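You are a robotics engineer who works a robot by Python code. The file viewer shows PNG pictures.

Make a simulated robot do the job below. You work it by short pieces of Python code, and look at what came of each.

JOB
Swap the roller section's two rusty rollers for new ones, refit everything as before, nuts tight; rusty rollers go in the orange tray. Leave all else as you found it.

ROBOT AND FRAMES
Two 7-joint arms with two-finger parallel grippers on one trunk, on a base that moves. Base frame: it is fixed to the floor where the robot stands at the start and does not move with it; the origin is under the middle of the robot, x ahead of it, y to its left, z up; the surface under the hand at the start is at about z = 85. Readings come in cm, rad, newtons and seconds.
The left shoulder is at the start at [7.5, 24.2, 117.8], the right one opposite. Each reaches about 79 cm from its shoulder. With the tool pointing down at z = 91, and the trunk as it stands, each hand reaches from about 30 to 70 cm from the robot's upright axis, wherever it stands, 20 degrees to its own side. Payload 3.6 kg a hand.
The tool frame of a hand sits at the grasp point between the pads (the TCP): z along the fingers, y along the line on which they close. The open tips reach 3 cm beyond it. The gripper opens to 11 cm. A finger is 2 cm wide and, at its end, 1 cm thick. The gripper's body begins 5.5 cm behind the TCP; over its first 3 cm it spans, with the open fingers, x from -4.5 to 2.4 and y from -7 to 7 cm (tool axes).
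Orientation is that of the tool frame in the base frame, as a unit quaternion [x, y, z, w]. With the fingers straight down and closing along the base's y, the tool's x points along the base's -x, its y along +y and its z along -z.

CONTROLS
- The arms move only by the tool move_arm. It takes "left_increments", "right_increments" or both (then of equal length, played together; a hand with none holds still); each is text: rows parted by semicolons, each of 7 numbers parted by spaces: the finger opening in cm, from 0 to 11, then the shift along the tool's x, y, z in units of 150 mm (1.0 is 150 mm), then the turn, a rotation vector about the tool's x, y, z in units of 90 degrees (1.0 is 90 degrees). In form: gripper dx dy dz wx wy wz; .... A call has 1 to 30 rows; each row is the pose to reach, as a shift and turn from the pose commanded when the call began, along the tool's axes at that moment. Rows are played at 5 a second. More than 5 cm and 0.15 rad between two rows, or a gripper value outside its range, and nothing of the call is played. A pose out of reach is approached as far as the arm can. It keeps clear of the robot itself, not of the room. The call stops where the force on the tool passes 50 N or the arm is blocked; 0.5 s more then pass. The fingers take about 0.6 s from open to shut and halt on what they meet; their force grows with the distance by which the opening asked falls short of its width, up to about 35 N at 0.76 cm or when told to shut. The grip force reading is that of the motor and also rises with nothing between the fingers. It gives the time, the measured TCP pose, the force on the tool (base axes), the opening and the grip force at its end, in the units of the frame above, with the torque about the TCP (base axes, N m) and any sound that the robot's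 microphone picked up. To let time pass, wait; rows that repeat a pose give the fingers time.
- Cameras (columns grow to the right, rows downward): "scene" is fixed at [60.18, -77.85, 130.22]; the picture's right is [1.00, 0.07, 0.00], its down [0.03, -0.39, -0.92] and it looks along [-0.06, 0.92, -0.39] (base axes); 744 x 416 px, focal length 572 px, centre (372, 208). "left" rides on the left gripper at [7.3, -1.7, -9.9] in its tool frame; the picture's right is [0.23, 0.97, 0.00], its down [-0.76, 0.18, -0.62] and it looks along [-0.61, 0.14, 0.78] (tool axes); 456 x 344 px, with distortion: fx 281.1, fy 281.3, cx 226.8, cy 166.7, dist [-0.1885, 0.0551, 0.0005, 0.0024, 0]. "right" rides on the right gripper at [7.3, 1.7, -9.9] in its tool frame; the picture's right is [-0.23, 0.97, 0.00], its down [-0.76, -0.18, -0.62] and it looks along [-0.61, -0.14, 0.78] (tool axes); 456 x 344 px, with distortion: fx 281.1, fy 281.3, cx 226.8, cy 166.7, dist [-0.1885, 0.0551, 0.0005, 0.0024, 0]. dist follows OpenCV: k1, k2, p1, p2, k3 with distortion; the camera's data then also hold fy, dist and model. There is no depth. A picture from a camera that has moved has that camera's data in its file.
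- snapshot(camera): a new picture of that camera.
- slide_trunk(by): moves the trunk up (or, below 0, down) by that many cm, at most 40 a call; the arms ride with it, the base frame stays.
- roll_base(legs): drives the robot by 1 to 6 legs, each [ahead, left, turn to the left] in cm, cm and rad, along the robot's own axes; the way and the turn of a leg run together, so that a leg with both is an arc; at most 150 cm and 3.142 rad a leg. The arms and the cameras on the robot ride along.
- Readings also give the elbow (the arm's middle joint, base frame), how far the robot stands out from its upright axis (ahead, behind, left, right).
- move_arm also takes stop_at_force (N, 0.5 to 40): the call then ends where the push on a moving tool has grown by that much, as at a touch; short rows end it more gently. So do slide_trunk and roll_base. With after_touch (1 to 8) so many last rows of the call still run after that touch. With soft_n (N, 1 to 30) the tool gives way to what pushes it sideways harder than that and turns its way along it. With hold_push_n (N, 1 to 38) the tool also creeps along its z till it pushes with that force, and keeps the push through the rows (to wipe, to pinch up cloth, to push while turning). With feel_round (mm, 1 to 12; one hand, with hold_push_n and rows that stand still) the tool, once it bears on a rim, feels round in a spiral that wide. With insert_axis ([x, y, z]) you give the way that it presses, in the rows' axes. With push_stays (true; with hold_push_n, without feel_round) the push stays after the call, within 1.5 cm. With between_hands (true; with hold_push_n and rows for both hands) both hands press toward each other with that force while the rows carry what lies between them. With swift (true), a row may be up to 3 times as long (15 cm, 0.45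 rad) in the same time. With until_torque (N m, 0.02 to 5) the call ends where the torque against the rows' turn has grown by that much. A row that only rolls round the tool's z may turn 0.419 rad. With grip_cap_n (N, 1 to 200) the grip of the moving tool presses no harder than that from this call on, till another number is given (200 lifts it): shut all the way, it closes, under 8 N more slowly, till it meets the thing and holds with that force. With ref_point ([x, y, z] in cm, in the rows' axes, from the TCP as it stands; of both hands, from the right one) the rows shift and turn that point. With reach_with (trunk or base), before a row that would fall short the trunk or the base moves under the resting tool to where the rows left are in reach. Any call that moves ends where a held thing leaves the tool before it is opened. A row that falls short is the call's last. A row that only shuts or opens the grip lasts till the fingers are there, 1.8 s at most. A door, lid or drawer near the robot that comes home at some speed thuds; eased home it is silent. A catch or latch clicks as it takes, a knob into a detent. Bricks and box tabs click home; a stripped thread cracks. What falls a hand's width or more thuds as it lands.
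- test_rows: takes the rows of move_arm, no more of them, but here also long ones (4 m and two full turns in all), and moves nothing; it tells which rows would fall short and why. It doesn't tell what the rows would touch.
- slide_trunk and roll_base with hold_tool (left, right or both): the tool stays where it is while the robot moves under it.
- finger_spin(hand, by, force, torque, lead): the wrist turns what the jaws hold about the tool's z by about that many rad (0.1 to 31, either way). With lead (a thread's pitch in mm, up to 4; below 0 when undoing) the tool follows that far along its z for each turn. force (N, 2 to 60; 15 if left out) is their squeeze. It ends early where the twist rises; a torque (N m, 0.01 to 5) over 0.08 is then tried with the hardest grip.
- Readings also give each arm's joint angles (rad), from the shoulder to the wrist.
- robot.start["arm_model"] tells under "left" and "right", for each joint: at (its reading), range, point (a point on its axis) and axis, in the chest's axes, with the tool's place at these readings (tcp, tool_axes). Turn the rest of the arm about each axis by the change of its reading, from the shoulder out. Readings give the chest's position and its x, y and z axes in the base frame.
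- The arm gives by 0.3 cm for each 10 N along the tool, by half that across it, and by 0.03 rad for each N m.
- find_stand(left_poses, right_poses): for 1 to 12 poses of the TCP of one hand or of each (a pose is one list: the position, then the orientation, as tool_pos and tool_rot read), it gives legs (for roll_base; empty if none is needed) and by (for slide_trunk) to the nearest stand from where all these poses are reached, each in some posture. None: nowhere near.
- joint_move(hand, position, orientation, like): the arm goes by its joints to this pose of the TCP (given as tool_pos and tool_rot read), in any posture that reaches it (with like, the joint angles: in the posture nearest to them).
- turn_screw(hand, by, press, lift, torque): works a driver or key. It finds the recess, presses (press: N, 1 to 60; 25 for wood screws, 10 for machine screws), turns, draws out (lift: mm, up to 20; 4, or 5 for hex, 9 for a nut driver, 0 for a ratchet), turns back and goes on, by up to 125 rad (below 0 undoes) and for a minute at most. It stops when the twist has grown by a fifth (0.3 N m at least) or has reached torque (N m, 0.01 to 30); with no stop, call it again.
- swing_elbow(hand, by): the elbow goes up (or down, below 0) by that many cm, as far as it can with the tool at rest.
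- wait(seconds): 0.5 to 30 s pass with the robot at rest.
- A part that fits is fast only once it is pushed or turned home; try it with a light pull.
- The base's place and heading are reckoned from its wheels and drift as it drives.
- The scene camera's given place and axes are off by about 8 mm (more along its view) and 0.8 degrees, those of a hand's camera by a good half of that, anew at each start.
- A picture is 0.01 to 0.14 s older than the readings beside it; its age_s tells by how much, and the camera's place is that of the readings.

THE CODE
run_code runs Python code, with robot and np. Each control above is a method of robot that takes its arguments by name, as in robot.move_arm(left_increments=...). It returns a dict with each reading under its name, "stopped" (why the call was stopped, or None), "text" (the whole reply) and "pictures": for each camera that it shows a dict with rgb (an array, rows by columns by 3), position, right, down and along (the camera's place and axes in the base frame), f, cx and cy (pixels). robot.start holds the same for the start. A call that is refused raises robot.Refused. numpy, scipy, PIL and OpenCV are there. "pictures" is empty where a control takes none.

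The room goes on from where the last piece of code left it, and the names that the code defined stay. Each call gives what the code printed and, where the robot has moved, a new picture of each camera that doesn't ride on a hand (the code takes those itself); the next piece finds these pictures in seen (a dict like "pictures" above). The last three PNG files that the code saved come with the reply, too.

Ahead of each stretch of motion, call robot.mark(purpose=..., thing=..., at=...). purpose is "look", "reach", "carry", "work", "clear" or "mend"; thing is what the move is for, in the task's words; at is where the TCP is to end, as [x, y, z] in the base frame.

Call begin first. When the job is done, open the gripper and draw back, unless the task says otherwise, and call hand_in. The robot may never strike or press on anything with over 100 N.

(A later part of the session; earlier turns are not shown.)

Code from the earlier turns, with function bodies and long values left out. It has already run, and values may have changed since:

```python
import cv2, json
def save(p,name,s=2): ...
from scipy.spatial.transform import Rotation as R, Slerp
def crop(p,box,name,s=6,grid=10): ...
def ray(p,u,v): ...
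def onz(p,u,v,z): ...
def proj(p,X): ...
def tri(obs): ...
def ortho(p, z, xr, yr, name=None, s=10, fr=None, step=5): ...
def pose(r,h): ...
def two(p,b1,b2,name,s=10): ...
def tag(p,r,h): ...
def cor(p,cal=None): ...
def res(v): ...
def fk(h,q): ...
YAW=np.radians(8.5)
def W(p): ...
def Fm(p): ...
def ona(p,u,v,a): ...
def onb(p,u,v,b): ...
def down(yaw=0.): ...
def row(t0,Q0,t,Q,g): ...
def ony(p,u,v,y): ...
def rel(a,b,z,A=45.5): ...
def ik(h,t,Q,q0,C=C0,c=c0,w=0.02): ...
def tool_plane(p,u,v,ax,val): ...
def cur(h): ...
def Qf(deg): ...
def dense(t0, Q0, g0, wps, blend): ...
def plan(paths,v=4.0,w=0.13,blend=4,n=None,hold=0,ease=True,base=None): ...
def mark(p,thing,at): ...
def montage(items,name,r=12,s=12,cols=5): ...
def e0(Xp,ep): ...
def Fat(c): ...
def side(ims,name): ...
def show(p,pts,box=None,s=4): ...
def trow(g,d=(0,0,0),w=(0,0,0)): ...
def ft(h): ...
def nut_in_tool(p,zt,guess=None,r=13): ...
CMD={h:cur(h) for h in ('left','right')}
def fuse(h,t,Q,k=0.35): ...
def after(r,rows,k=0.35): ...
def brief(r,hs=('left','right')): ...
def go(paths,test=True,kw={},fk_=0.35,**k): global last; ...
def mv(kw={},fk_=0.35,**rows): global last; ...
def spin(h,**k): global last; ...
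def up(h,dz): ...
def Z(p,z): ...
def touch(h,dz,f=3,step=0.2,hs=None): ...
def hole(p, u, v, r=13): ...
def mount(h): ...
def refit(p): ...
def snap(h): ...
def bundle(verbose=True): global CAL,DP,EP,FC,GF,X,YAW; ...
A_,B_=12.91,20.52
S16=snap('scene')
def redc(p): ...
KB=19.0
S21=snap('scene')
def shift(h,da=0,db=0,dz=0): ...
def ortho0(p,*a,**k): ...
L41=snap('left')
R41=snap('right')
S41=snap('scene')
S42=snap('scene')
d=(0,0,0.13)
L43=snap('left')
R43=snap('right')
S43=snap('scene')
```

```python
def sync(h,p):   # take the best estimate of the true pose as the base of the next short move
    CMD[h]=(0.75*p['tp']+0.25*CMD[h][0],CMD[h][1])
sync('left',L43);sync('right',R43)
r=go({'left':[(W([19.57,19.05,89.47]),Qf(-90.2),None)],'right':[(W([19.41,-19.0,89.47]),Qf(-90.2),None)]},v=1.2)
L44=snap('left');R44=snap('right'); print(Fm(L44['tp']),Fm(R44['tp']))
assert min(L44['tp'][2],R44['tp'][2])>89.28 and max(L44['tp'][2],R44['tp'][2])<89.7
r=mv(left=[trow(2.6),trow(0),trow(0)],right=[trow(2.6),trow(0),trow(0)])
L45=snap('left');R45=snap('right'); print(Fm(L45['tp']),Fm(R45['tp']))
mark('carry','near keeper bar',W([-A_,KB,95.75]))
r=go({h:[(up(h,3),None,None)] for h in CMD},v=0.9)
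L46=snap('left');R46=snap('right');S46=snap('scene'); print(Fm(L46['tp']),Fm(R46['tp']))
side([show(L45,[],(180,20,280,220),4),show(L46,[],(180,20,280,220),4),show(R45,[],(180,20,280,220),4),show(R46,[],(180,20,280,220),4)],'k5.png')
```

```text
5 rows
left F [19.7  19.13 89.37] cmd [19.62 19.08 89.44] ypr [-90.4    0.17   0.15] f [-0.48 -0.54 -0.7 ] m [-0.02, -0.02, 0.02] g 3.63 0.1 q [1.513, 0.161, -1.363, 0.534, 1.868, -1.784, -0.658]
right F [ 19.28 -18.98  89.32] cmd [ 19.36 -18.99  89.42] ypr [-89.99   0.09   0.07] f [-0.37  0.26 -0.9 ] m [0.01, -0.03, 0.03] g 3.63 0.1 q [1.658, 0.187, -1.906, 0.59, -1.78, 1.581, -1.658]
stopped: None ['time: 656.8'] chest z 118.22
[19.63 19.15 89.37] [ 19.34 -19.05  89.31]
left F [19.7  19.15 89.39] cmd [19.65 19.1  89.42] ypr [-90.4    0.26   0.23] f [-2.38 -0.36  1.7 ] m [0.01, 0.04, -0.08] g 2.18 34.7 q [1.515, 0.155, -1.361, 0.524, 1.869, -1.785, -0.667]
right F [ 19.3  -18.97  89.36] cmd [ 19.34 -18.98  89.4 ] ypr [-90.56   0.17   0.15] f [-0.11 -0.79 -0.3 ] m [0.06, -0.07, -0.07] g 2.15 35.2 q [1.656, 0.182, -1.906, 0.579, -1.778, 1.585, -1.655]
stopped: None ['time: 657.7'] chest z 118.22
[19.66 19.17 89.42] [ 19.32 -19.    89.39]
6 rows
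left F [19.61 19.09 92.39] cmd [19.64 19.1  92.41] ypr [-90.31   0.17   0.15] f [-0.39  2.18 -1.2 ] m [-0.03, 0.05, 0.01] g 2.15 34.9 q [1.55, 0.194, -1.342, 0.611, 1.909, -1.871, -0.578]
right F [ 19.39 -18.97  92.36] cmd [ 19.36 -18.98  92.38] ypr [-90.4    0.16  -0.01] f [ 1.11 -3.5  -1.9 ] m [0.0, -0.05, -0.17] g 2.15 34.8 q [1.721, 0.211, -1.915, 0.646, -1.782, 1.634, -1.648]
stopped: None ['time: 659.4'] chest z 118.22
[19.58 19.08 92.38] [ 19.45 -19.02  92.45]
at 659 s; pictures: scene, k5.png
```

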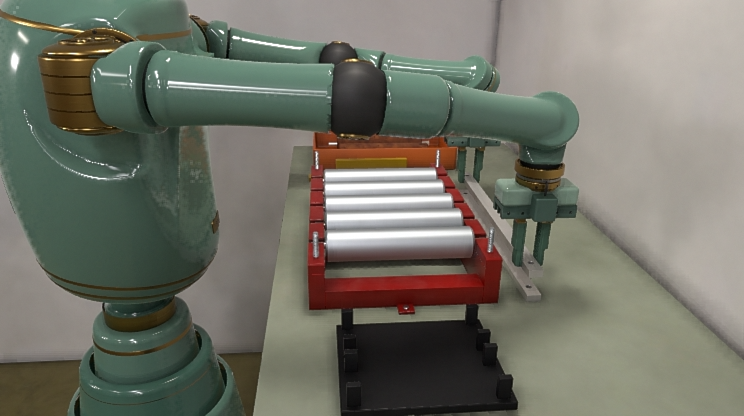

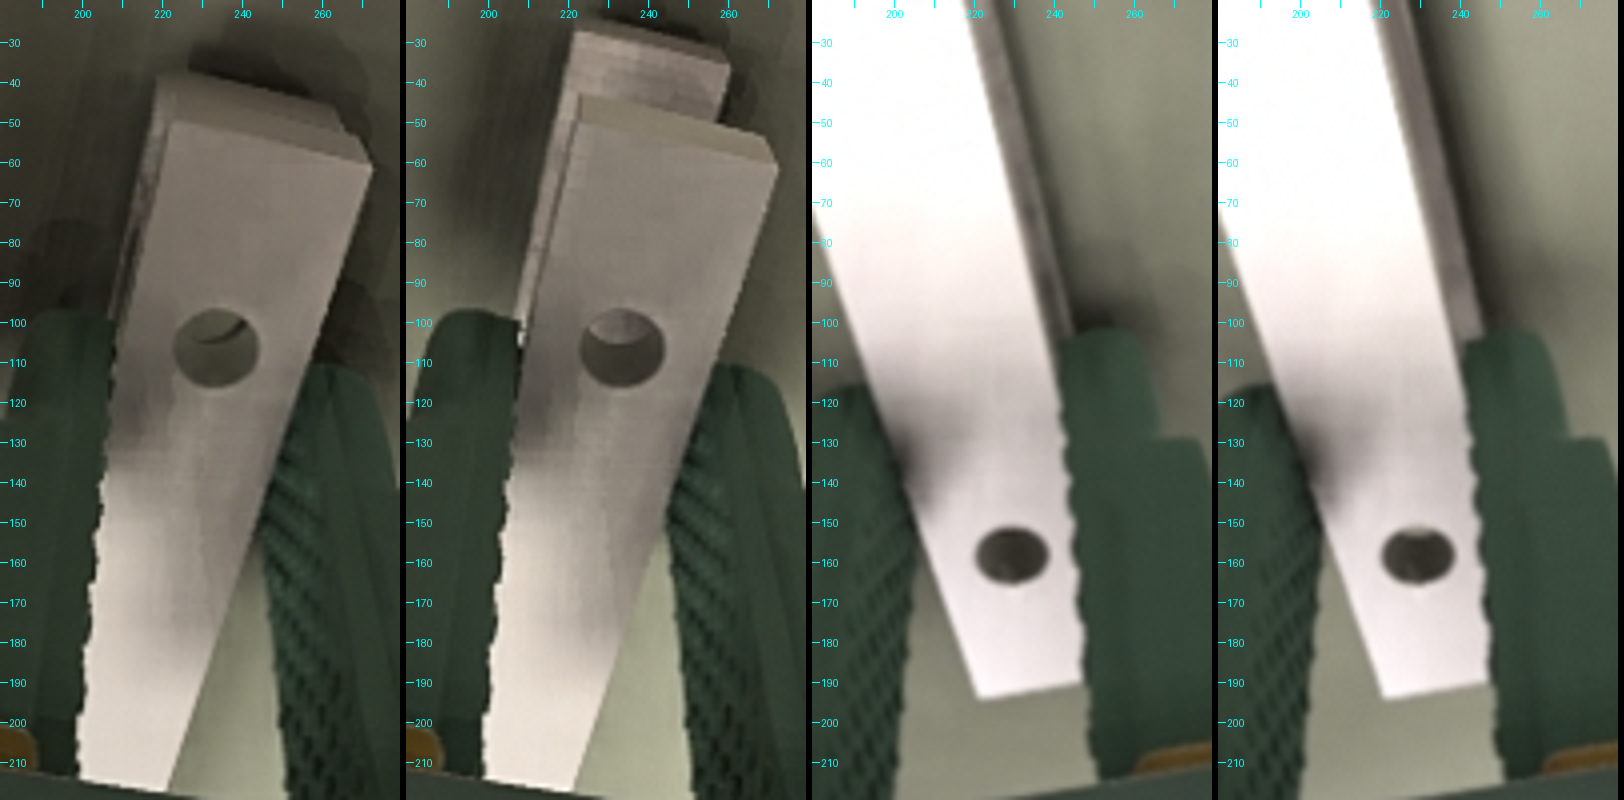

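```python
def dhole(p,u,v,r=15):
    from scipy.ndimage import map_coordinates
    g_=p['rgb'].astype(float).mean(2)
    for it in range(3):
        pts=[]
        for a in np.linspace(0,2*np.pi,48,endpoint=False):
            s=np.arange(4,r,0.2); pr=map_coordinates(g_,[v+s*np.sin(a),u+s*np.cos(a)],order=1)
            g=pr[5:]-pr[:-5]; k=np.argmax(g)
            if g[k]<8: continue
            w_=np.clip(g-0.6*g[k],0,None)*(abs(np.arange(len(g))-k)<7); sk=(w_@(s[:-5]+.5))/w_.sum(); pts.append([u+sk*np.cos(a),v+sk*np.sin(a)])
        pts=np.array(pts,np.float32)
        for j in range(3):
            (eu,ev),ax,an=cv2.fitEllipse(pts); q=(pts-[eu,ev])@R.from_euler('z',an,degrees=True).as_matrix()[:2,:2]; e=np.hypot(q[:,0]/ax[0]*2,q[:,1]/ax[1]*2)-1
            pts=pts[abs(e)<max(0.05,np.percentile(abs(e),80))]
        u,v=eu,ev
    return u,v,ax[0],ax[1]
HT={}
for h,p,g,zt in (('left',L45,(233.3,106.5),L45['tp'][2]-87.4),('right',R45,(229.3,158.3),R45['tp'][2]-87.4)):
    hh=dhole(p,*g); HT[h]=tool_plane(p,hh[0],hh[1],2,zt); print(h,hh,HT[h],Fm(p['tp']+p['tq'].apply(HT[h])))
ST={'NL':W([-A_,B_,96.3]),'NR':W([-A_,-B_,96.3]),'FL':W([A_,B_,96.3]),'FR':W([A_,-B_,96.3])}
def over(h,stud,ztop,Q): return Z(ST[stud],ztop)-Q.apply(HT[h])
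tl,tr=over('left','NL',97.95,Qf(-90)),over('right','NR',97.95,Qf(-90)); print(Fm(tl),Fm(tr),np.linalg.norm(tl-tr),np.linalg.norm(CMD['left'][0]-CMD['right'][0]))
# keep the commanded distance between the hands
dd=(np.linalg.norm(CMD['left'][0]-CMD['right'][0])-np.linalg.norm(tl-tr))/2; eb=R.from_euler('z',YAW).apply([0,1,0]); tl=tl+eb*(dd-0.02);tr=tr-eb*(dd-0.02)
r=go({'left':[(Z(CMD['left'][0],101.5),None,None),(Z(tl,101.5),Qf(-90),None),(tl,None,None)],'right':[(Z(CMD['right'][0],101.5),None,None),(Z(tr,101.5),Qf(-90),None),(tr,None,None)]},v=2.0,blend=2.5)
L47=snap('left');R47=snap('right');S47=snap('scene')
for h,p in (('left',L47),('right',R47)): print(h,Fm(p['tp']),'hole',Fm(p['tp']+p['tq'].apply(HT[h])))
side([ortho0(L47,92.5,(-17,-9),(17,26),None,75,step=1),ortho0(R47,92.5,(-17,-9),(-26,-14),None,75,step=1)],'u2.png')
side([show(L47,[ST['NL']],(180,10,280,220),4),show(R47,[ST['NR']],(180,10,280,220),4),show(S47,[ST['NR']],(295,200,345,270),12)],'k5.png')
```

```text
left (233.57962036132812, 106.69024658203125, 19.68647003173828, 21.412710189819336) [ 1.36 -0.01  2.02] [19.65 20.53 87.4 ]
right (229.51315307617188, 158.48765563964844, 14.209192276000977, 18.28989601135254) [-1.48 -0.    1.99] [ 19.3  -20.47  87.4 ]
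[-12.9   19.16  99.97] [-12.91 -19.04  99.94] 38.20554083176317 38.08060026038954
23 rows
left F [-13.09  19.06 100.02] cmd [-12.97  19.07  99.99] ypr [-89.99   0.01   0.16] f [-0.49 -3.36 -1.5 ] m [-0.15, -0.12, 0.07] g 2.15 34.7 q [1.768, 0.922, -1.546, 2.436, 2.26, -1.941, 0.576]
right F [-13.   -19.05  99.98] cmd [-12.94 -18.99  99.96] ypr [-90.08  -0.01  -0.16] f [-0.28  2.97 -1.5 ] m [0.19, 0.15, -0.16] g 2.15 35.4 q [2.044, 0.925, -1.843, 2.442, -1.983, 1.703, -0.607]
stopped: None ['time: 664.2'] chest z 117.68
left [-13.09  19.04 100.04] hole [-13.1   20.4   98.02]
right [-12.95 -19.02 100.01] hole [-12.95 -20.5   98.02]
at 664 s; pictures: scene, u2.png, k5.png
```

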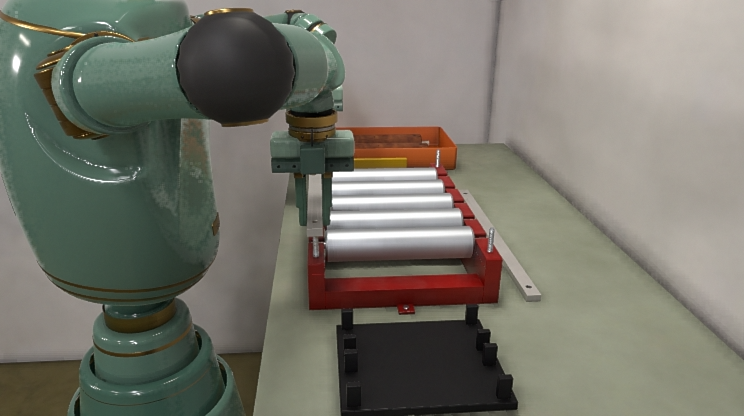

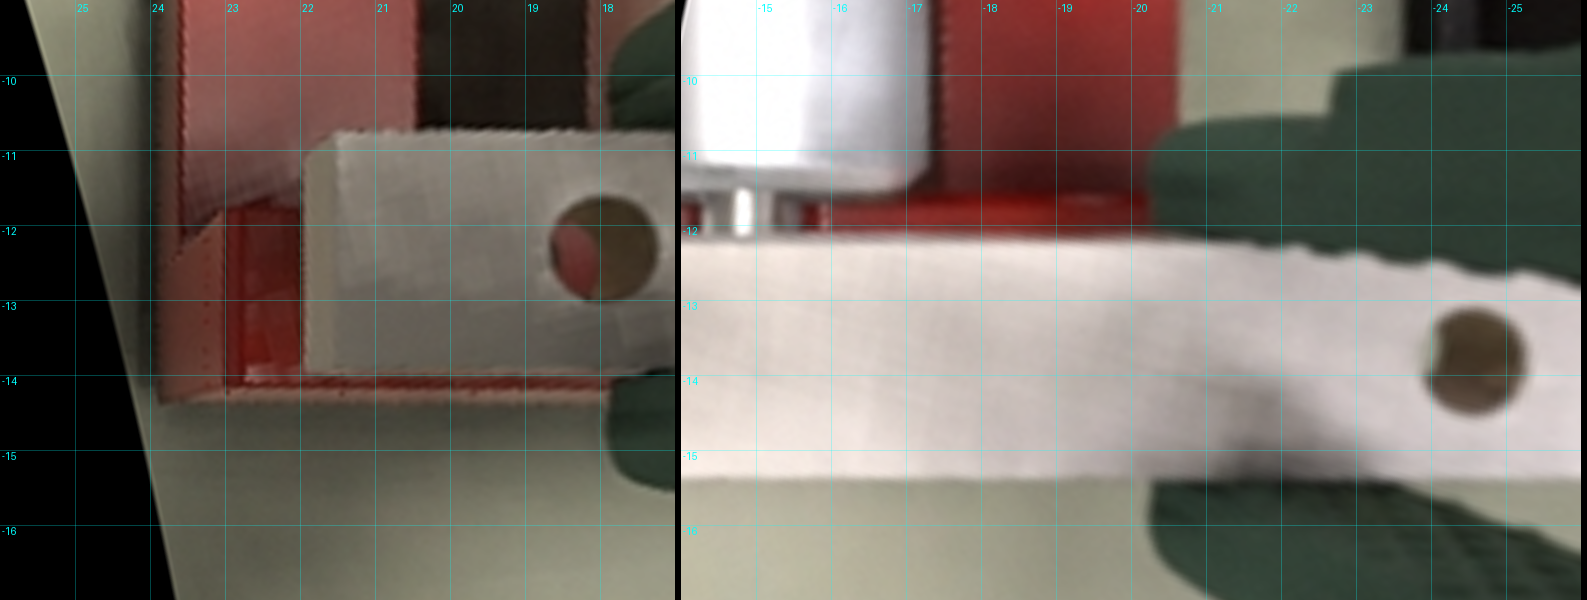

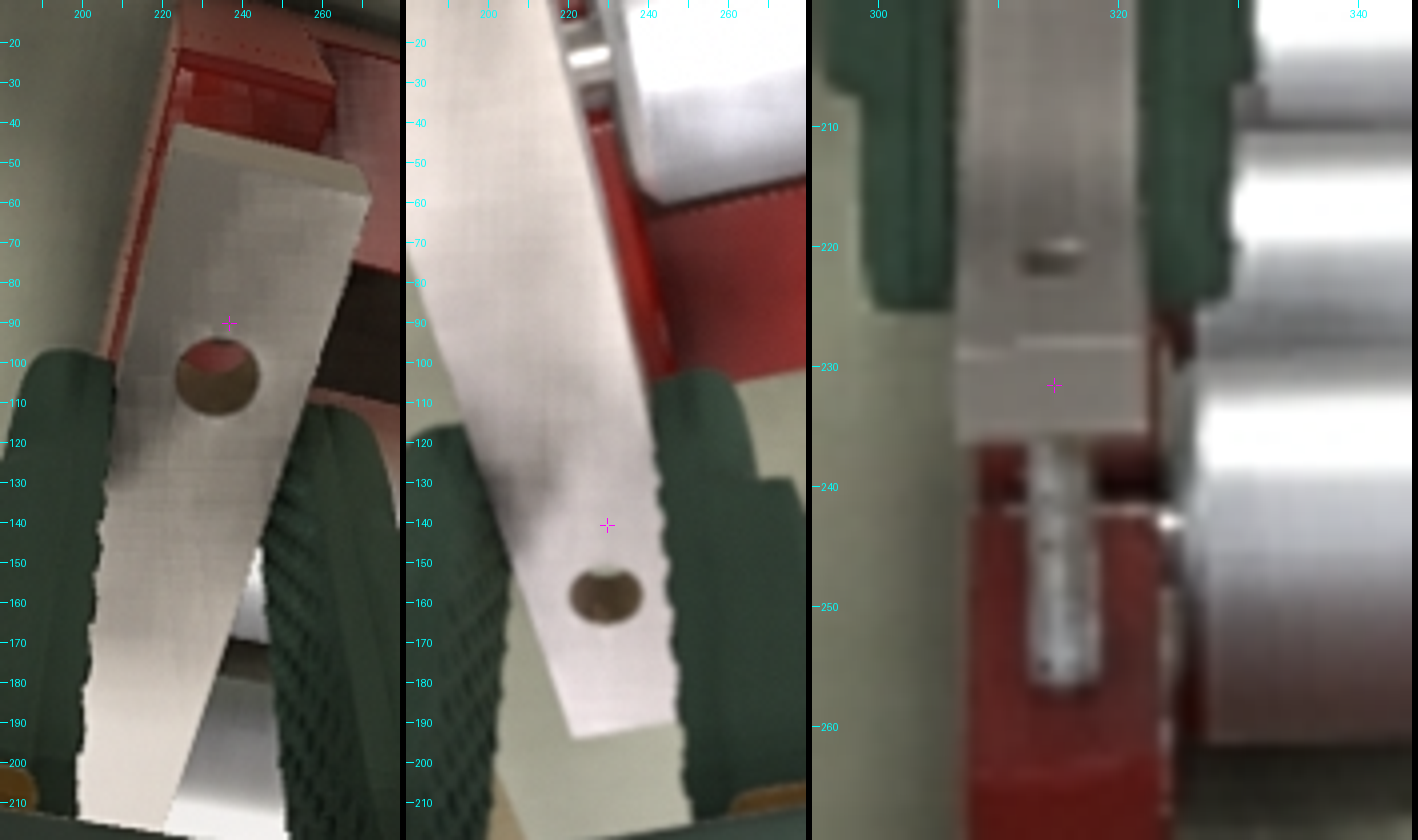

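```python
print(dhole(L47,233.3,103.7),dhole(L46,233.3,106.5),dhole(R47,229.3,158))
pl=[(shift('left',0.19,0.06,0.08),None,None),(shift('left',0.19,0.06,-4.35),None,None)]
pr=[(shift('right',0.04,0.02,-0.19),None,None),(shift('right',0.04,0.02,-4.62),None,None)]
r=go({'left':pl,'right':pr},v=0.22,blend=0.05,ease=False,kw=dict(stop_at_force=6))
L48=snap('left');R48=snap('right');S48=snap('scene'); print(Fm(L48['tp']),Fm(R48['tp']))
side([show(L48,[ST['NL']],(180,10,280,220),4),show(R48,[ST['NR']],(180,10,280,220),4),show(S48,[ST['NR']],(295,210,345,280),12)],'k5.png')
```

```text
(233.86126708984375, 103.78136444091797, 19.65463638305664, 21.3447208404541) (233.5638427734375, 106.58424377441406, 19.84413719177246, 21.300565719604492) (229.52708435058594, 158.51625061035156, 14.123390197753906, 18.31062126159668)
22 rows
left F [-12.75  19.08  96.85] cmd [-12.75  19.08  96.85] ypr [-90.24   0.16  -0.01] f [-1.72  0.65 -1.1 ] m [0.26, 0.11, 0.16] g 2.15 35.1 q [1.667, 0.923, -1.567, 2.426, 2.128, -1.906, 0.543]
right F [-12.99 -18.95  96.61] cmd [-12.99 -18.95  96.61] ypr [-89.99   0.16  -0.01] f [ 0.35  0.35 -0.8 ] m [-0.09, -0.04, -0.27] g 2.15 35.4 q [1.96, 0.916, -1.894, 2.435, -2.079, 1.648, -0.569]
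stopped: stopped in row 17 (left hand): the force on the tool changed by as much as was asked; the commanded pose now lies on the row's line, as far along as the tool got ['time: 668.2', "stopped in row 17 (left hand): the force on the tool changed by as much as was asked; the commanded pose now lies on the row's line, as far along as the tool got"] chest z 117.68
[-12.83  19.03  96.89] [-12.93 -18.97  96.65]
at 668 s; pictures: scene, k5.png
```

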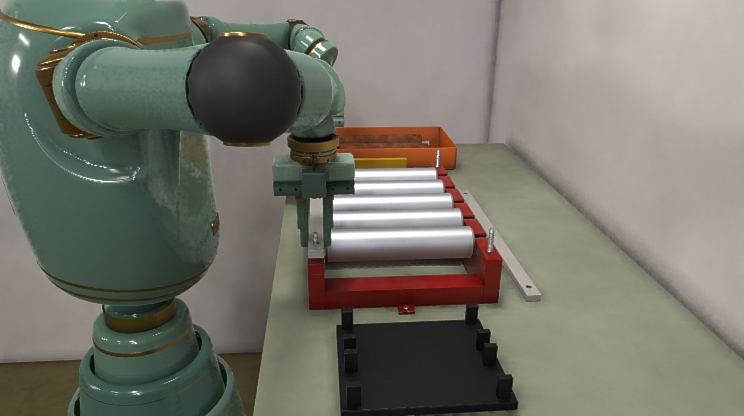

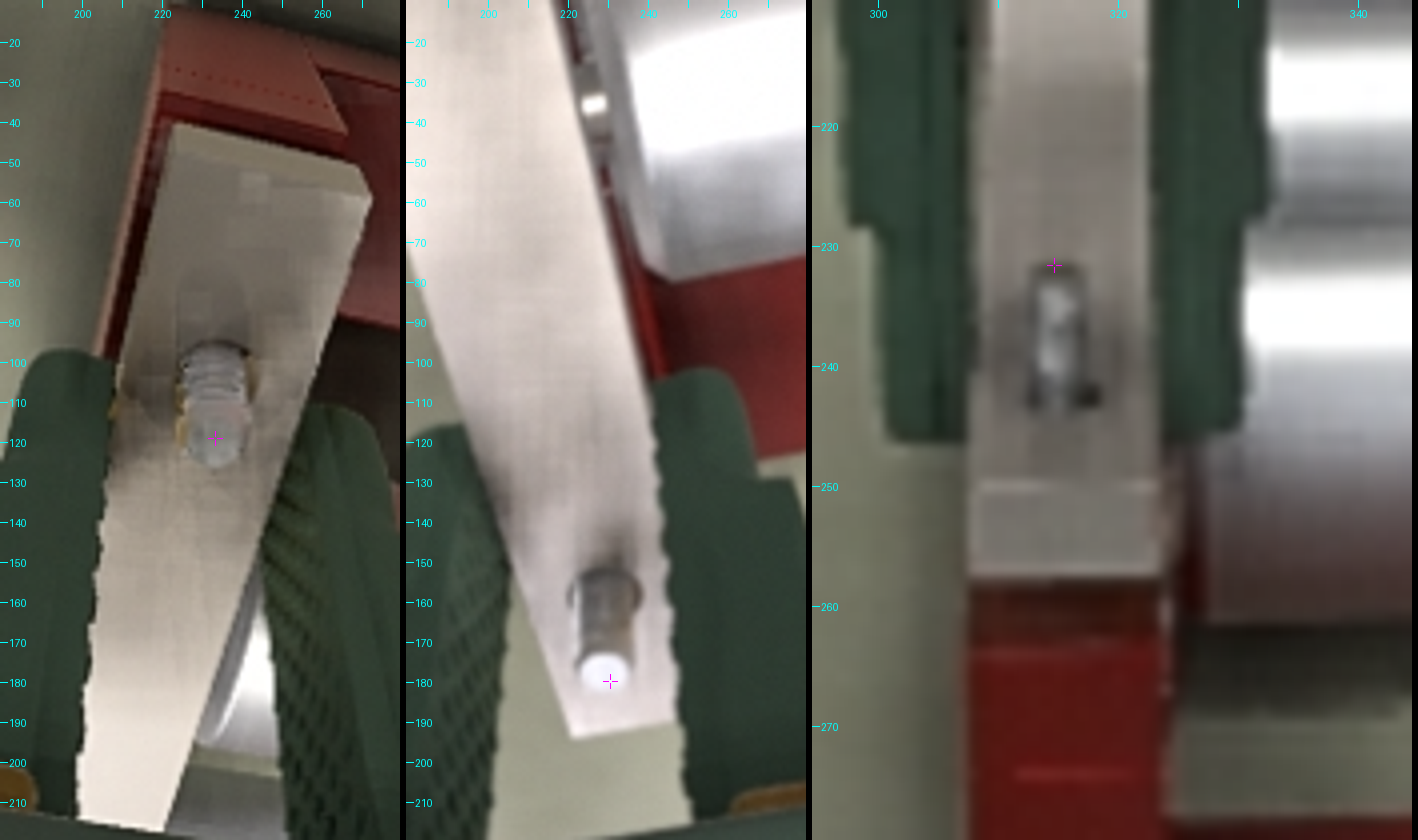

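```python
pl=[(shift('left',-0.08,0.0,-0.2),None,None),(shift('left',-0.08,0.0,-1.35),None,None)]
pr=[(shift('right',0.03,0.0,-0.1),None,None),(shift('right',0.03,0.0,-1.12),None,None)]
r=go({'left':pl,'right':pr},v=0.2,blend=0.05,ease=False,kw=dict(stop_at_force=9))
L49=snap('left');R49=snap('right');S49=snap('scene'); print(Fm(L49['tp']),Fm(R49['tp']))
side([show(L49,[ST['NL']],(180,10,280,220),4),show(R49,[ST['NR']],(180,10,280,220),4),show(S49,[ST['NR']],(295,210,345,280),12)],'k5.png')
```

```text
7 rows
left F [-12.75  19.19  95.86] cmd [-12.75  19.19  95.86] ypr [-90.08  -0.16   0.01] f [-1.5  -0.59 -1.9 ] m [0.21, 0.26, 0.11] g 2.15 34.9 q [1.637, 0.927, -1.576, 2.428, 2.082, -1.894, 0.536]
right F [-12.81 -18.96  95.74] cmd [-12.81 -18.96  95.74] ypr [-89.83  -0.17  -0.15] f [-0.83  0.53 -0.1 ] m [0.01, -0.12, -0.18] g 2.15 34.8 q [1.936, 0.909, -1.908, 2.431, -2.107, 1.63, -0.559]
stopped: stopped in row 7 (left hand): the force on the tool changed by as much as was asked; the commanded pose now lies on the row's line, as far along as the tool got ['time: 670.4', "stopped in row 7 (left hand): the force on the tool changed by as much as was asked; the commanded pose now lies on the row's line, as far along as the tool got"] chest z 117.68
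[-12.83  19.19  95.95] [-12.78 -18.97  95.75]
at 670 s; pictures: scene, k5.png
```

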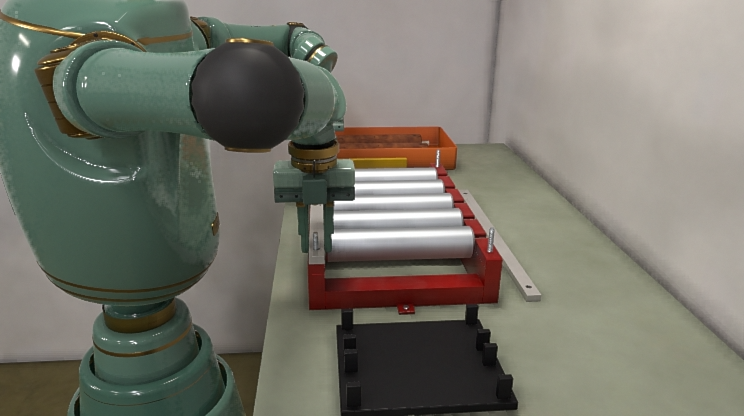

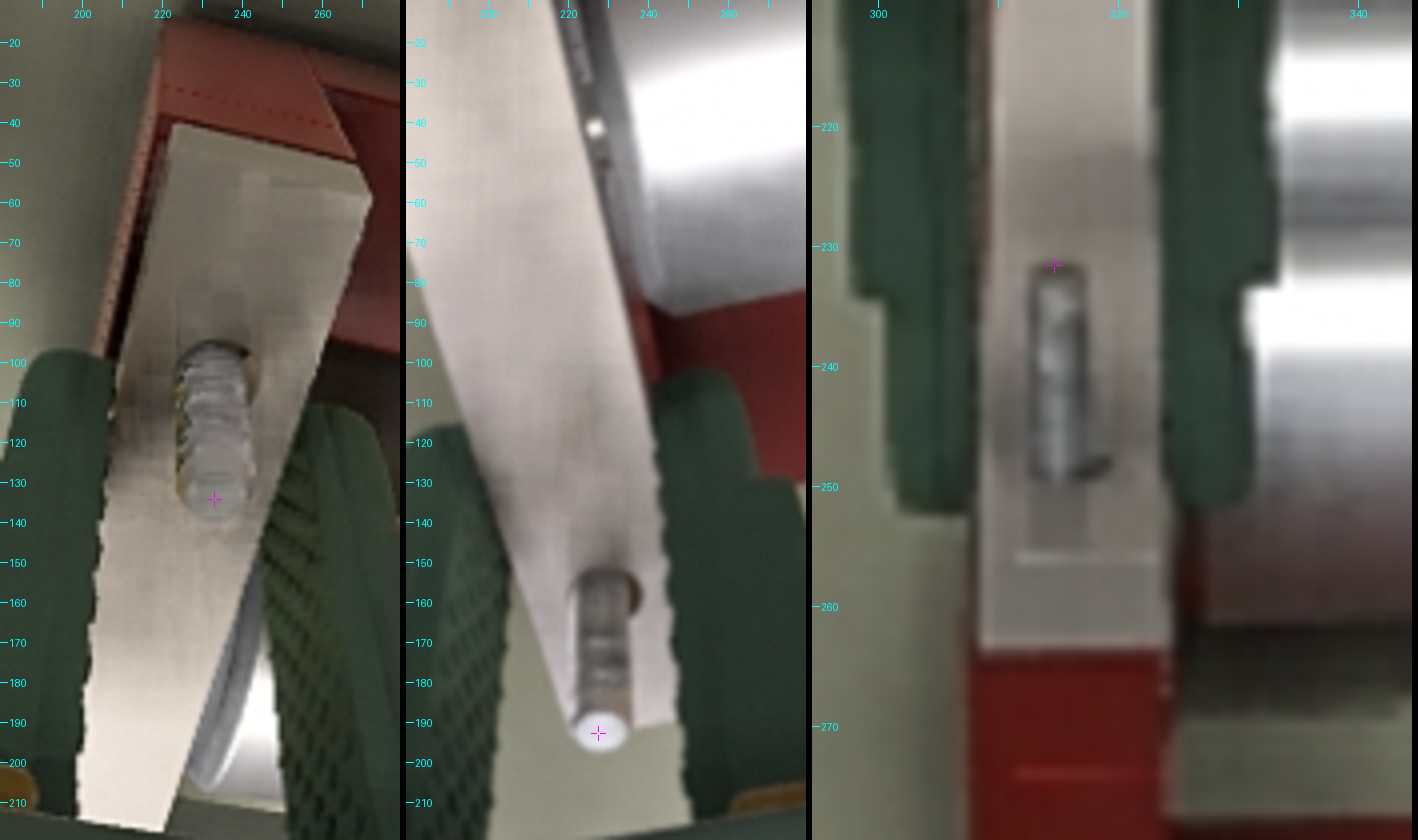

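```python
mark('clear','near keeper bar',CMD['left'][0])
def tv(h,da,db,dz): return CMD[h][1].inv().apply(R.from_euler('z',YAW).apply([da,db,dz]))
dl=tv('left',-0.1,0,-0.12);dr=tv('right',-0.1,0,-0.03)
r=mv(left=[trow(0,dl),trow(3.6,dl),trow(3.6,dl)],right=[trow(0,dr),trow(3.6,dr),trow(3.6,dr)])
L50=snap('left');R50=snap('right')
mark('reach','far keeper bar',W([19.55,19.1,88.2]))
r=go({h:[(Z(CMD[h][0],101.8),None,None),(W([19.55,s*19.05,101.8]),Qf(-90),None),(W([19.55,s*19.05,91]),None,None)] for h,s in (('left',1),('right',-1))},v=3.8,blend=3.5)
L51=snap('left');R51=snap('right');S51=snap('scene'); print(Fm(L51['tp']),Fm(R51['tp']))
side([ortho0(L51,86.2,(15.5,23.5),(16,24),None,80,step=1),ortho0(R51,86.2,(15.5,23.5),(-24,-16),None,80,step=1)],'u2.png')
side([ortho0(L50,93.7,(-17,-9),(16,24),None,80,step=1),ortho0(R50,93.7,(-17,-9),(-24,-16),None,80,step=1)],'u3.png')
side([show(S16,[],(295,140,345,280),6),show(S21,[],(295,140,345,280),6),show(S51,[],(295,140,345,280),6)],'u4.png')
```

```text
left F [-12.89  19.26  95.64] cmd [-12.86  19.21  95.71] ypr [-90.08  -0.16   0.01] f [ 0.32 -0.55 -0.3 ] m [-0.05, -0.01, -0.03] g 3.58 0.1 q [1.63, 0.932, -1.578, 2.431, 2.072, -1.892, 0.532]
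right F [-12.91 -18.86  95.7 ] cmd [-12.91 -18.92  95.71] ypr [-89.83  -0.09  -0.07] f [-0.14  0.42  0.1 ] m [-0.02, -0.02, 0.02] g 3.57 0.0 q [1.936, 0.909, -1.908, 2.431, -2.108, 1.63, -0.557]
stopped: None ['time: 672.0'] chest z 117.68
15 rows
left F [19.54 19.   91.04] cmd [19.55 19.03 91.01] ypr [-90.08  -0.16   0.01] f [-0.41  0.67  0.2 ] m [0.03, 0.0, -0.01] g 3.58 0.0 q [1.546, 0.206, -1.381, 0.63, 1.922, -1.831, -0.581]
right F [ 19.62 -19.03  90.86] cmd [ 19.58 -19.04  90.95] ypr [-89.83  -0.09  -0.07] f [0.61 0.72 0.7 ] m [0.01, 0.01, 0.01] g 3.57 0.1 q [1.691, 0.199, -1.892, 0.616, -1.805, 1.618, -1.662]
stopped: None ['time: 675.4'] chest z 117.68
[19.53 19.01 91.03] [ 19.57 -19.1   90.79]
at 675 s; pictures: scene, u2.png, u3.png, u4.png
```

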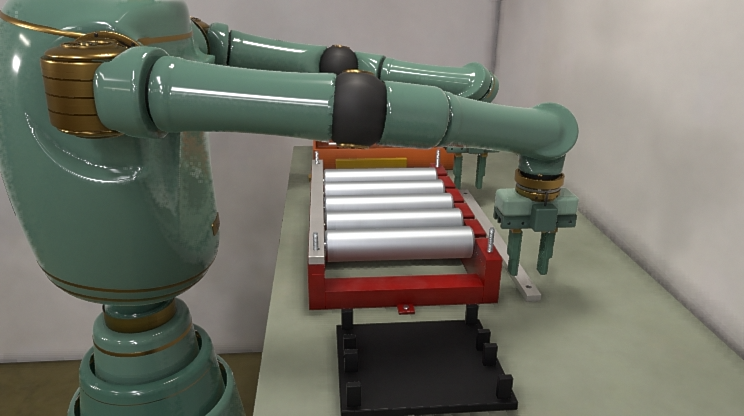

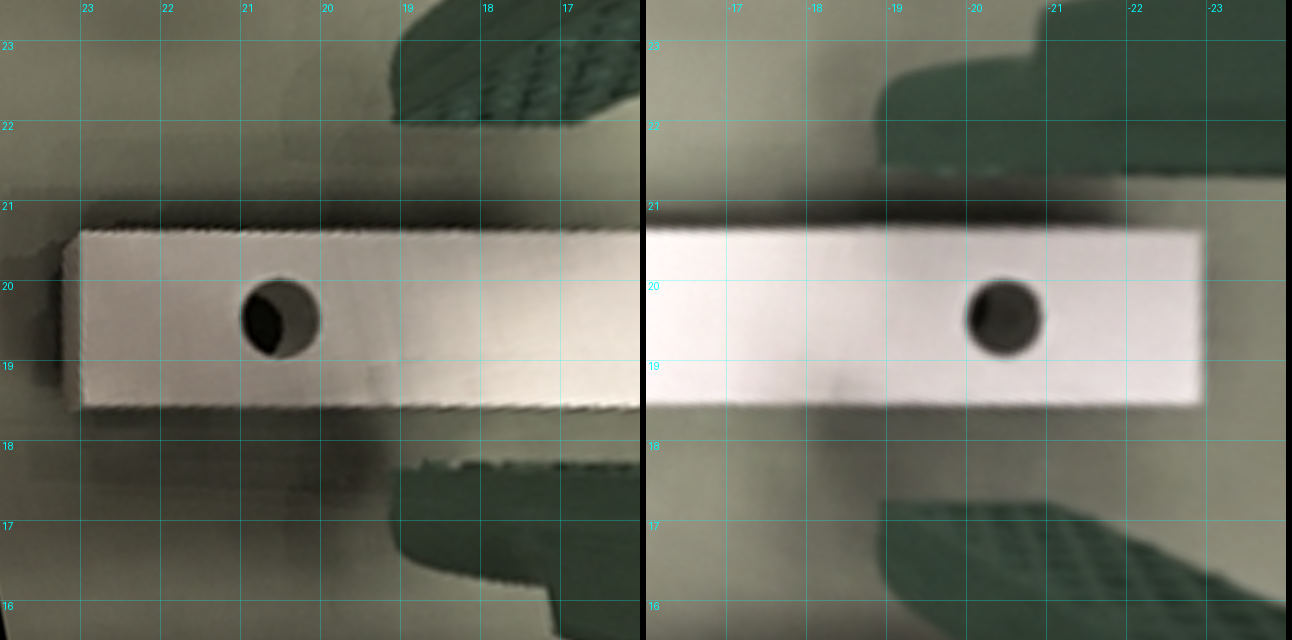

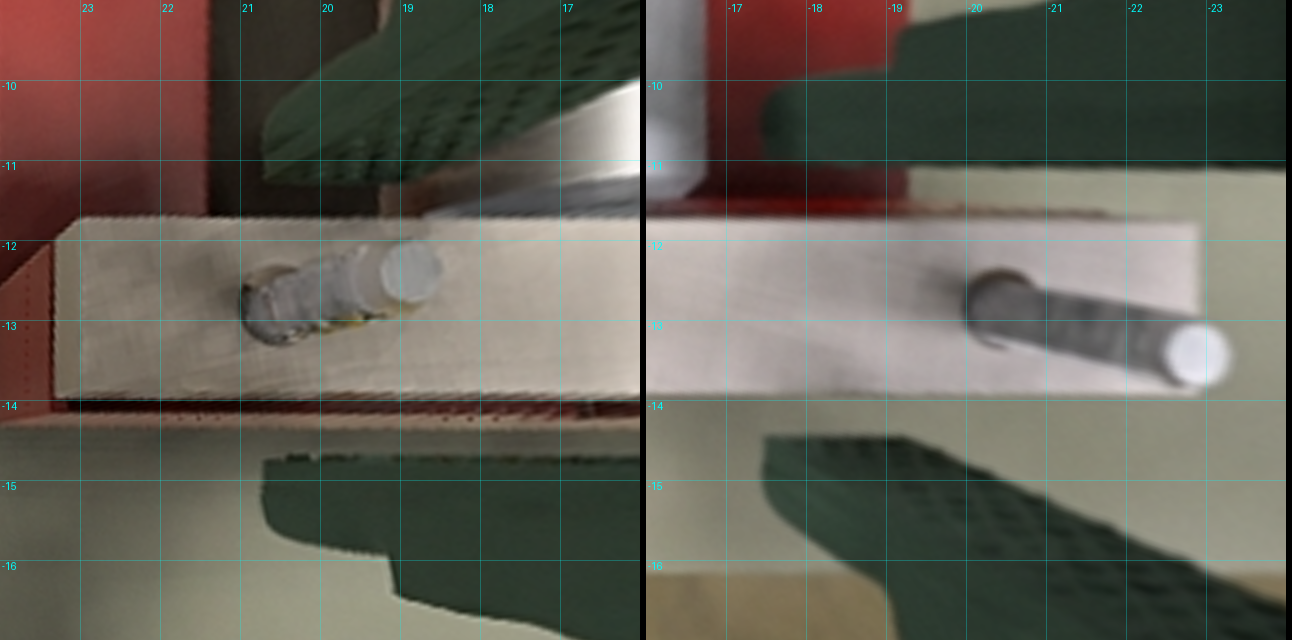

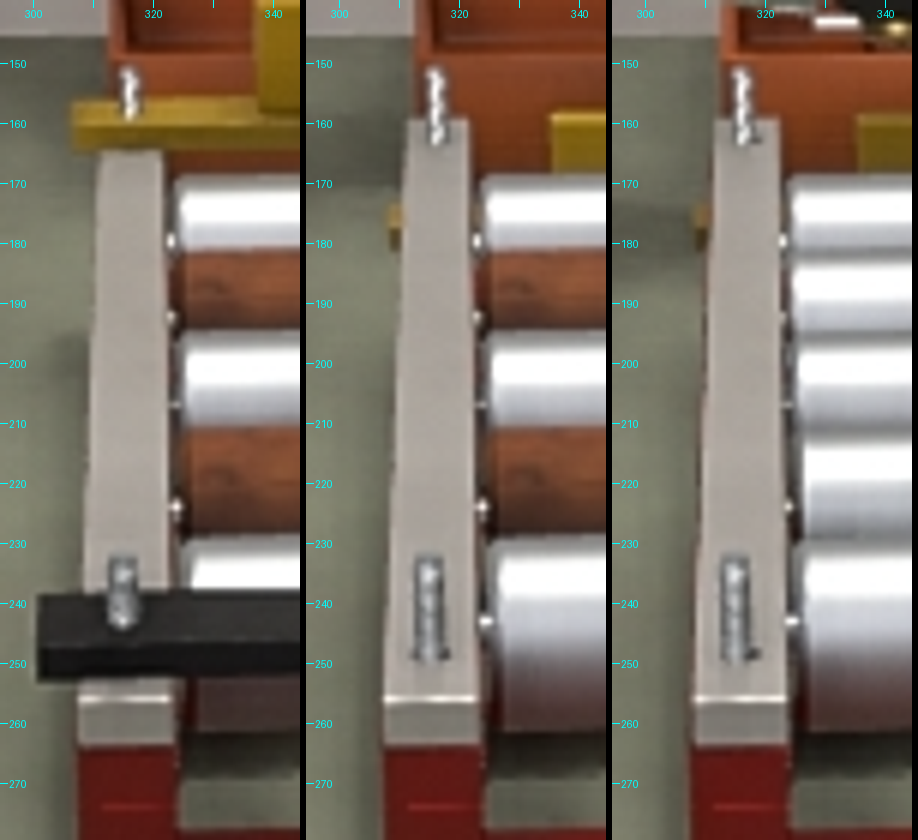

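```python
sync('left',L51);sync('right',R51)
r=go({'left':[(W([19.53,19.05,88.27]),Qf(-90),None)],'right':[(W([19.53,-19.05,88.27]),Qf(-90),None)]},v=1.2)
r=mv(left=[trow(2.6),trow(0),trow(0)],right=[trow(2.6),trow(0),trow(0)])
L52=snap('left');R52=snap('right'); print(Fm(L52['tp']),Fm(R52['tp']))
for h,p,g in (('left',L52,(233.3,106.5)),('right',R52,(229.3,158.3))):
    zt=p['tp'][2]-86.2; hh=dhole(p,*g); HT[h]=tool_plane(p,hh[0],hh[1],2,zt); print(h,hh,HT[h],Fm(p['tp']+p['tq'].apply(HT[h])))
assert abs(HT['left'][0]-1.45)<0.3 and abs(HT['right'][0]+1.45)<0.3
tl,tr=over('left','FL',97.95,Qf(-90)),over('right','FR',97.95,Qf(-90)); print(Fm(tl),Fm(tr),np.linalg.norm(tl-tr),np.linalg.norm(CMD['left'][0]-CMD['right'][0]))
dd=(np.linalg.norm(CMD['left'][0]-CMD['right'][0])-np.linalg.norm(tl-tr))/2; tl=tl+eb*dd;tr=tr-eb*dd
mark('carry','far keeper bar',W([A_,KB,95.75]))
r=go({'left':[(Z(CMD['left'][0],100.9),None,None),(Z(tl,100.9),Qf(-90),None),(tl,None,None)],'right':[(Z(CMD['right'][0],100.9),None,None),(Z(tr,100.9),Qf(-90),None),(tr,None,None)]},v=1.5,blend=2.0)
L53=snap('left');R53=snap('right');S53=snap('scene')
for h,p,g in (('left',L53,(233.3,106.5)),('right',R53,(229.3,158.3))):
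    hh=dhole(p,*g); HT[h]=tool_plane(p,hh[0],hh[1],2,HT[h][2]); print(h,hh,Fm(p['tp']),'hole',Fm(p['tp']+p['tq'].apply(HT[h])))
side([ortho0(L53,92.5,(9,17),(17,26),None,75,step=1),ortho0(R53,92.5,(9,17),(-26,-14),None,75,step=1)],'u2.png')
side([show(L53,[ST['FL']],(180,10,280,220),4),show(R53,[ST['FR']],(180,10,280,220),4),show(S53,[ST['FR']],(470,195,520,265),12)],'k5.png')
```

```text
5 rows
left F [19.61 19.01 88.17] cmd [19.56 19.04 88.24] ypr [-90.08  -0.16   0.01] f [-0.2  -0.68 -0.4 ] m [0.02, -0.02, 0.0] g 3.58 0.1 q [1.504, 0.169, -1.377, 0.552, 1.869, -1.759, -0.654]
right F [ 19.45 -19.08  88.44] cmd [ 19.5  -19.06  88.33] ypr [-90.4    0.08  -0.09] f [ 0.16  1.09 -0.6 ] m [0.03, 0.0, -0.01] g 3.57 0.1 q [1.642, 0.175, -1.887, 0.559, -1.801, 1.581, -1.665]
stopped: None ['time: 676.8'] chest z 117.68
left F [19.65 19.16 88.23] cmd [19.59 19.08 88.23] ypr [-90.08   0.08  -0.09] f [-0.96  0.34 -0.5 ] m [0.03, -0.03, -0.04] g 2.19 35.2 q [1.506, 0.161, -1.375, 0.529, 1.868, -1.758, -0.667]
right F [ 19.48 -19.07  88.46] cmd [ 19.49 -19.06  88.38] ypr [-90.4    0.08  -0.09] f [-0.23 -0.88  2.4 ] m [0.01, 0.01, -0.02] g 2.16 35.3 q [1.641, 0.171, -1.887, 0.55, -1.801, 1.585, -1.67]
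stopped: None ['time: 678.1'] chest z 117.68
[19.62 19.19 88.19] [ 19.51 -19.16  88.49]
left (233.8817596435547, 107.07244110107422, 19.29641342163086, 21.269723892211914) [1.36 0.   1.99] [19.63 20.54 86.2 ]
right (228.8308868408203, 153.90750122070312, 14.237011909484863, 18.117443084716797) [-1.38 -0.02  2.29] [ 19.48 -20.55  86.2 ]
[12.91 19.16 99.94] [ 12.93 -19.14 100.24] 38.300669847324805 38.14451514231963
15 rows
left F [12.89 19.04 99.98] cmd [12.9  19.07 99.95] ypr [-90.08   0.25   0.06] f [0.21 3.51 0.  ] m [0.04, 0.12, 0.04] g 2.19 35.0 q [1.658, 0.49, -1.396, 1.258, 2.176, -2.086, -0.103]
right F [ 13.03 -19.17 100.12] cmd [ 12.96 -19.1  100.2 ] ypr [-90.08  -0.03  -0.48] f [ 0.13 -3.25 -2.5 ] m [-0.3, -0.11, -0.06] g 2.16 35.4 q [1.944, 0.485, -1.895, 1.267, -1.85, 1.712, -1.361]
stopped: None ['time: 681.5'] chest z 117.73
left (233.78659057617188, 107.03934478759766, 19.46991729736328, 21.490304946899414) [12.9  19.04 99.98] hole [12.89 20.41 97.99]
right (228.8002166748047, 153.9654541015625, 14.112088203430176, 18.1637020111084) [ 13.02 -19.17 100.09] hole [ 13.   -20.57  97.81]
at 681 s; pictures: scene, u2.png, k5.png
```

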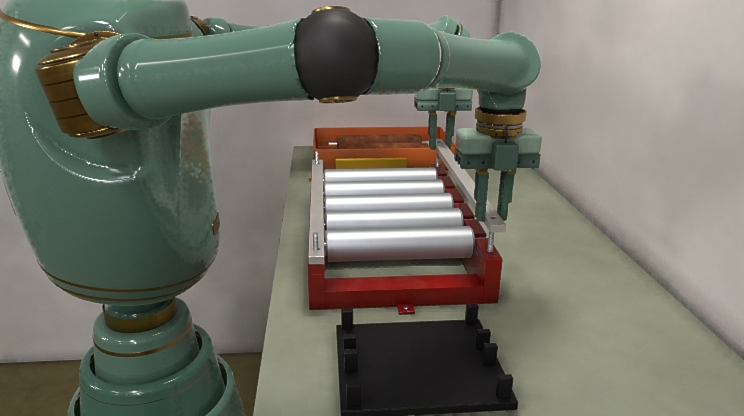

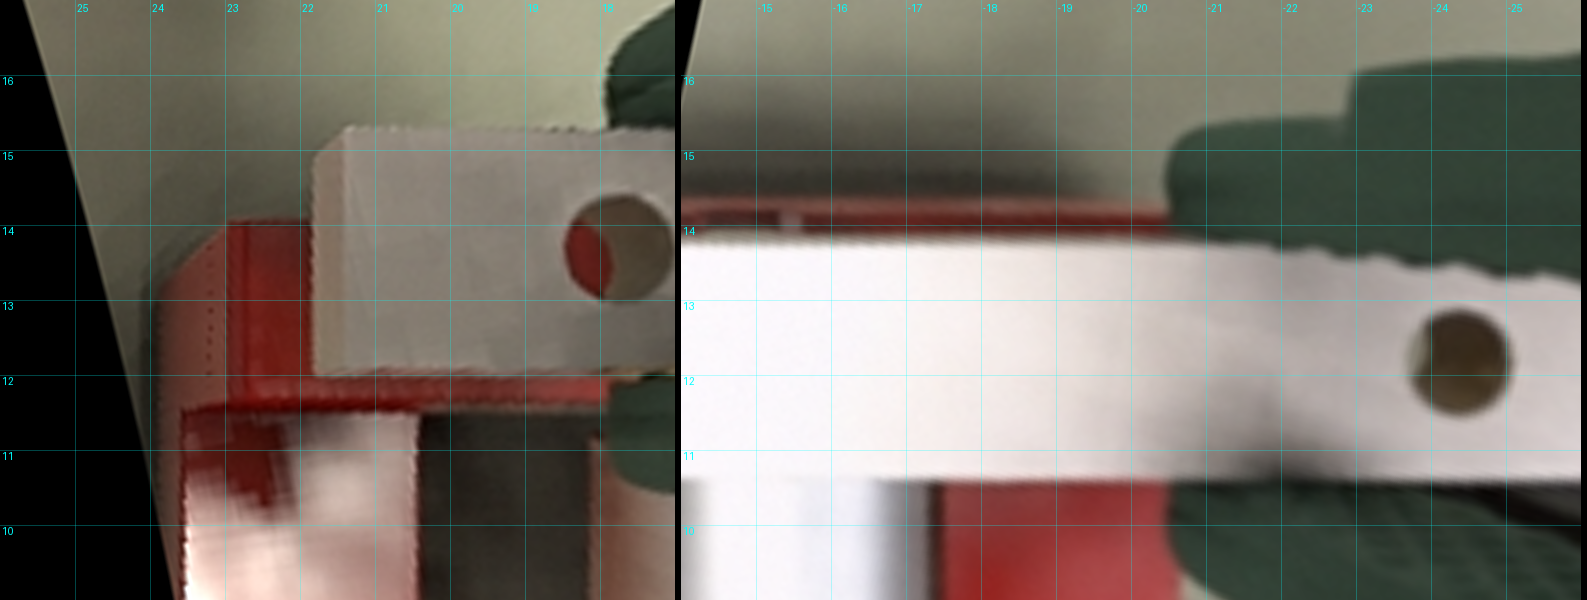

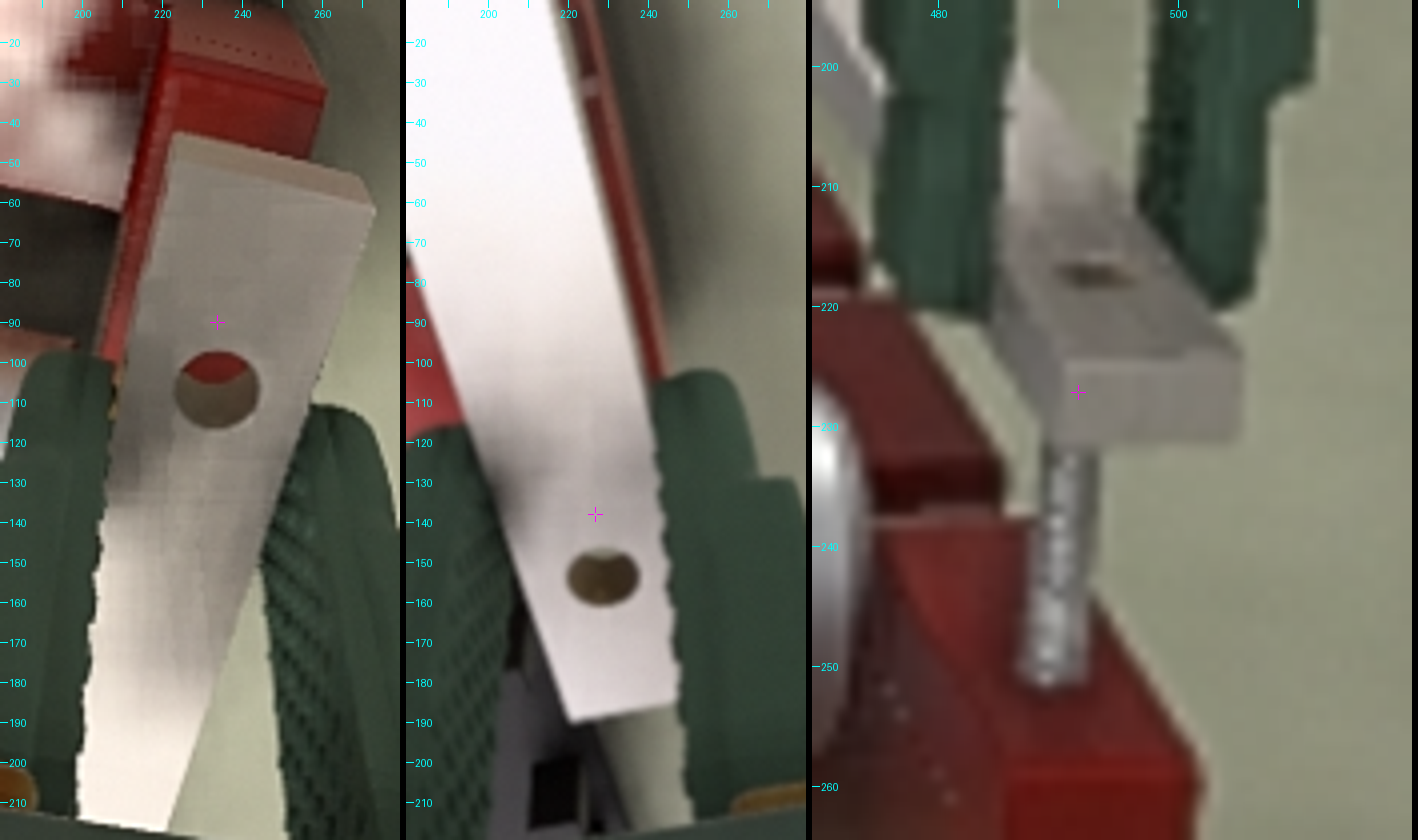

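```python
pl=[(shift('left',0.0,0.07,-0.15),None,None),(shift('left',0.0,0.07,-4.42),None,None)]
pr=[(shift('right',-0.06,0.08,0.0),None,None),(shift('right',-0.06,0.08,-4.27),None,None)]
r=go({'left':pl,'right':pr},v=0.24,blend=0.05,ease=False,kw=dict(stop_at_force=8))
L54=snap('left');R54=snap('right');S54=snap('scene'); print(Fm(L54['tp']),Fm(R54['tp']))
side([show(L54,[ST['FL']],(180,10,280,220),4),show(R54,[ST['FR']],(180,10,280,220),4),show(S54,[ST['FR']],(470,205,520,275),12)],'k5.png')
```

```text
19 rows
left F [12.83 19.19 95.68] cmd [12.87 19.16 95.59] ypr [-89.99   0.16  -0.01] f [-0.1   1.43  2.4 ] m [0.06, 0.04, -0.03] g 2.19 35.3 q [1.567, 0.492, -1.384, 1.258, 2.066, -2.0, -0.162]
right F [ 12.73 -19.02  95.91] cmd [ 12.84 -19.02  95.92] ypr [-90.24  -0.1   -0.24] f [-0.   -1.41 -1.5 ] m [-0.17, -0.09, -0.13] g 2.16 34.6 q [1.862, 0.487, -1.894, 1.271, -1.868, 1.628, -1.312]
stopped: None ['time: 685.7'] chest z 117.68
[12.91 19.23 95.71] [ 12.8  -19.1   95.88]
at 686 s; pictures: scene, k5.png
```

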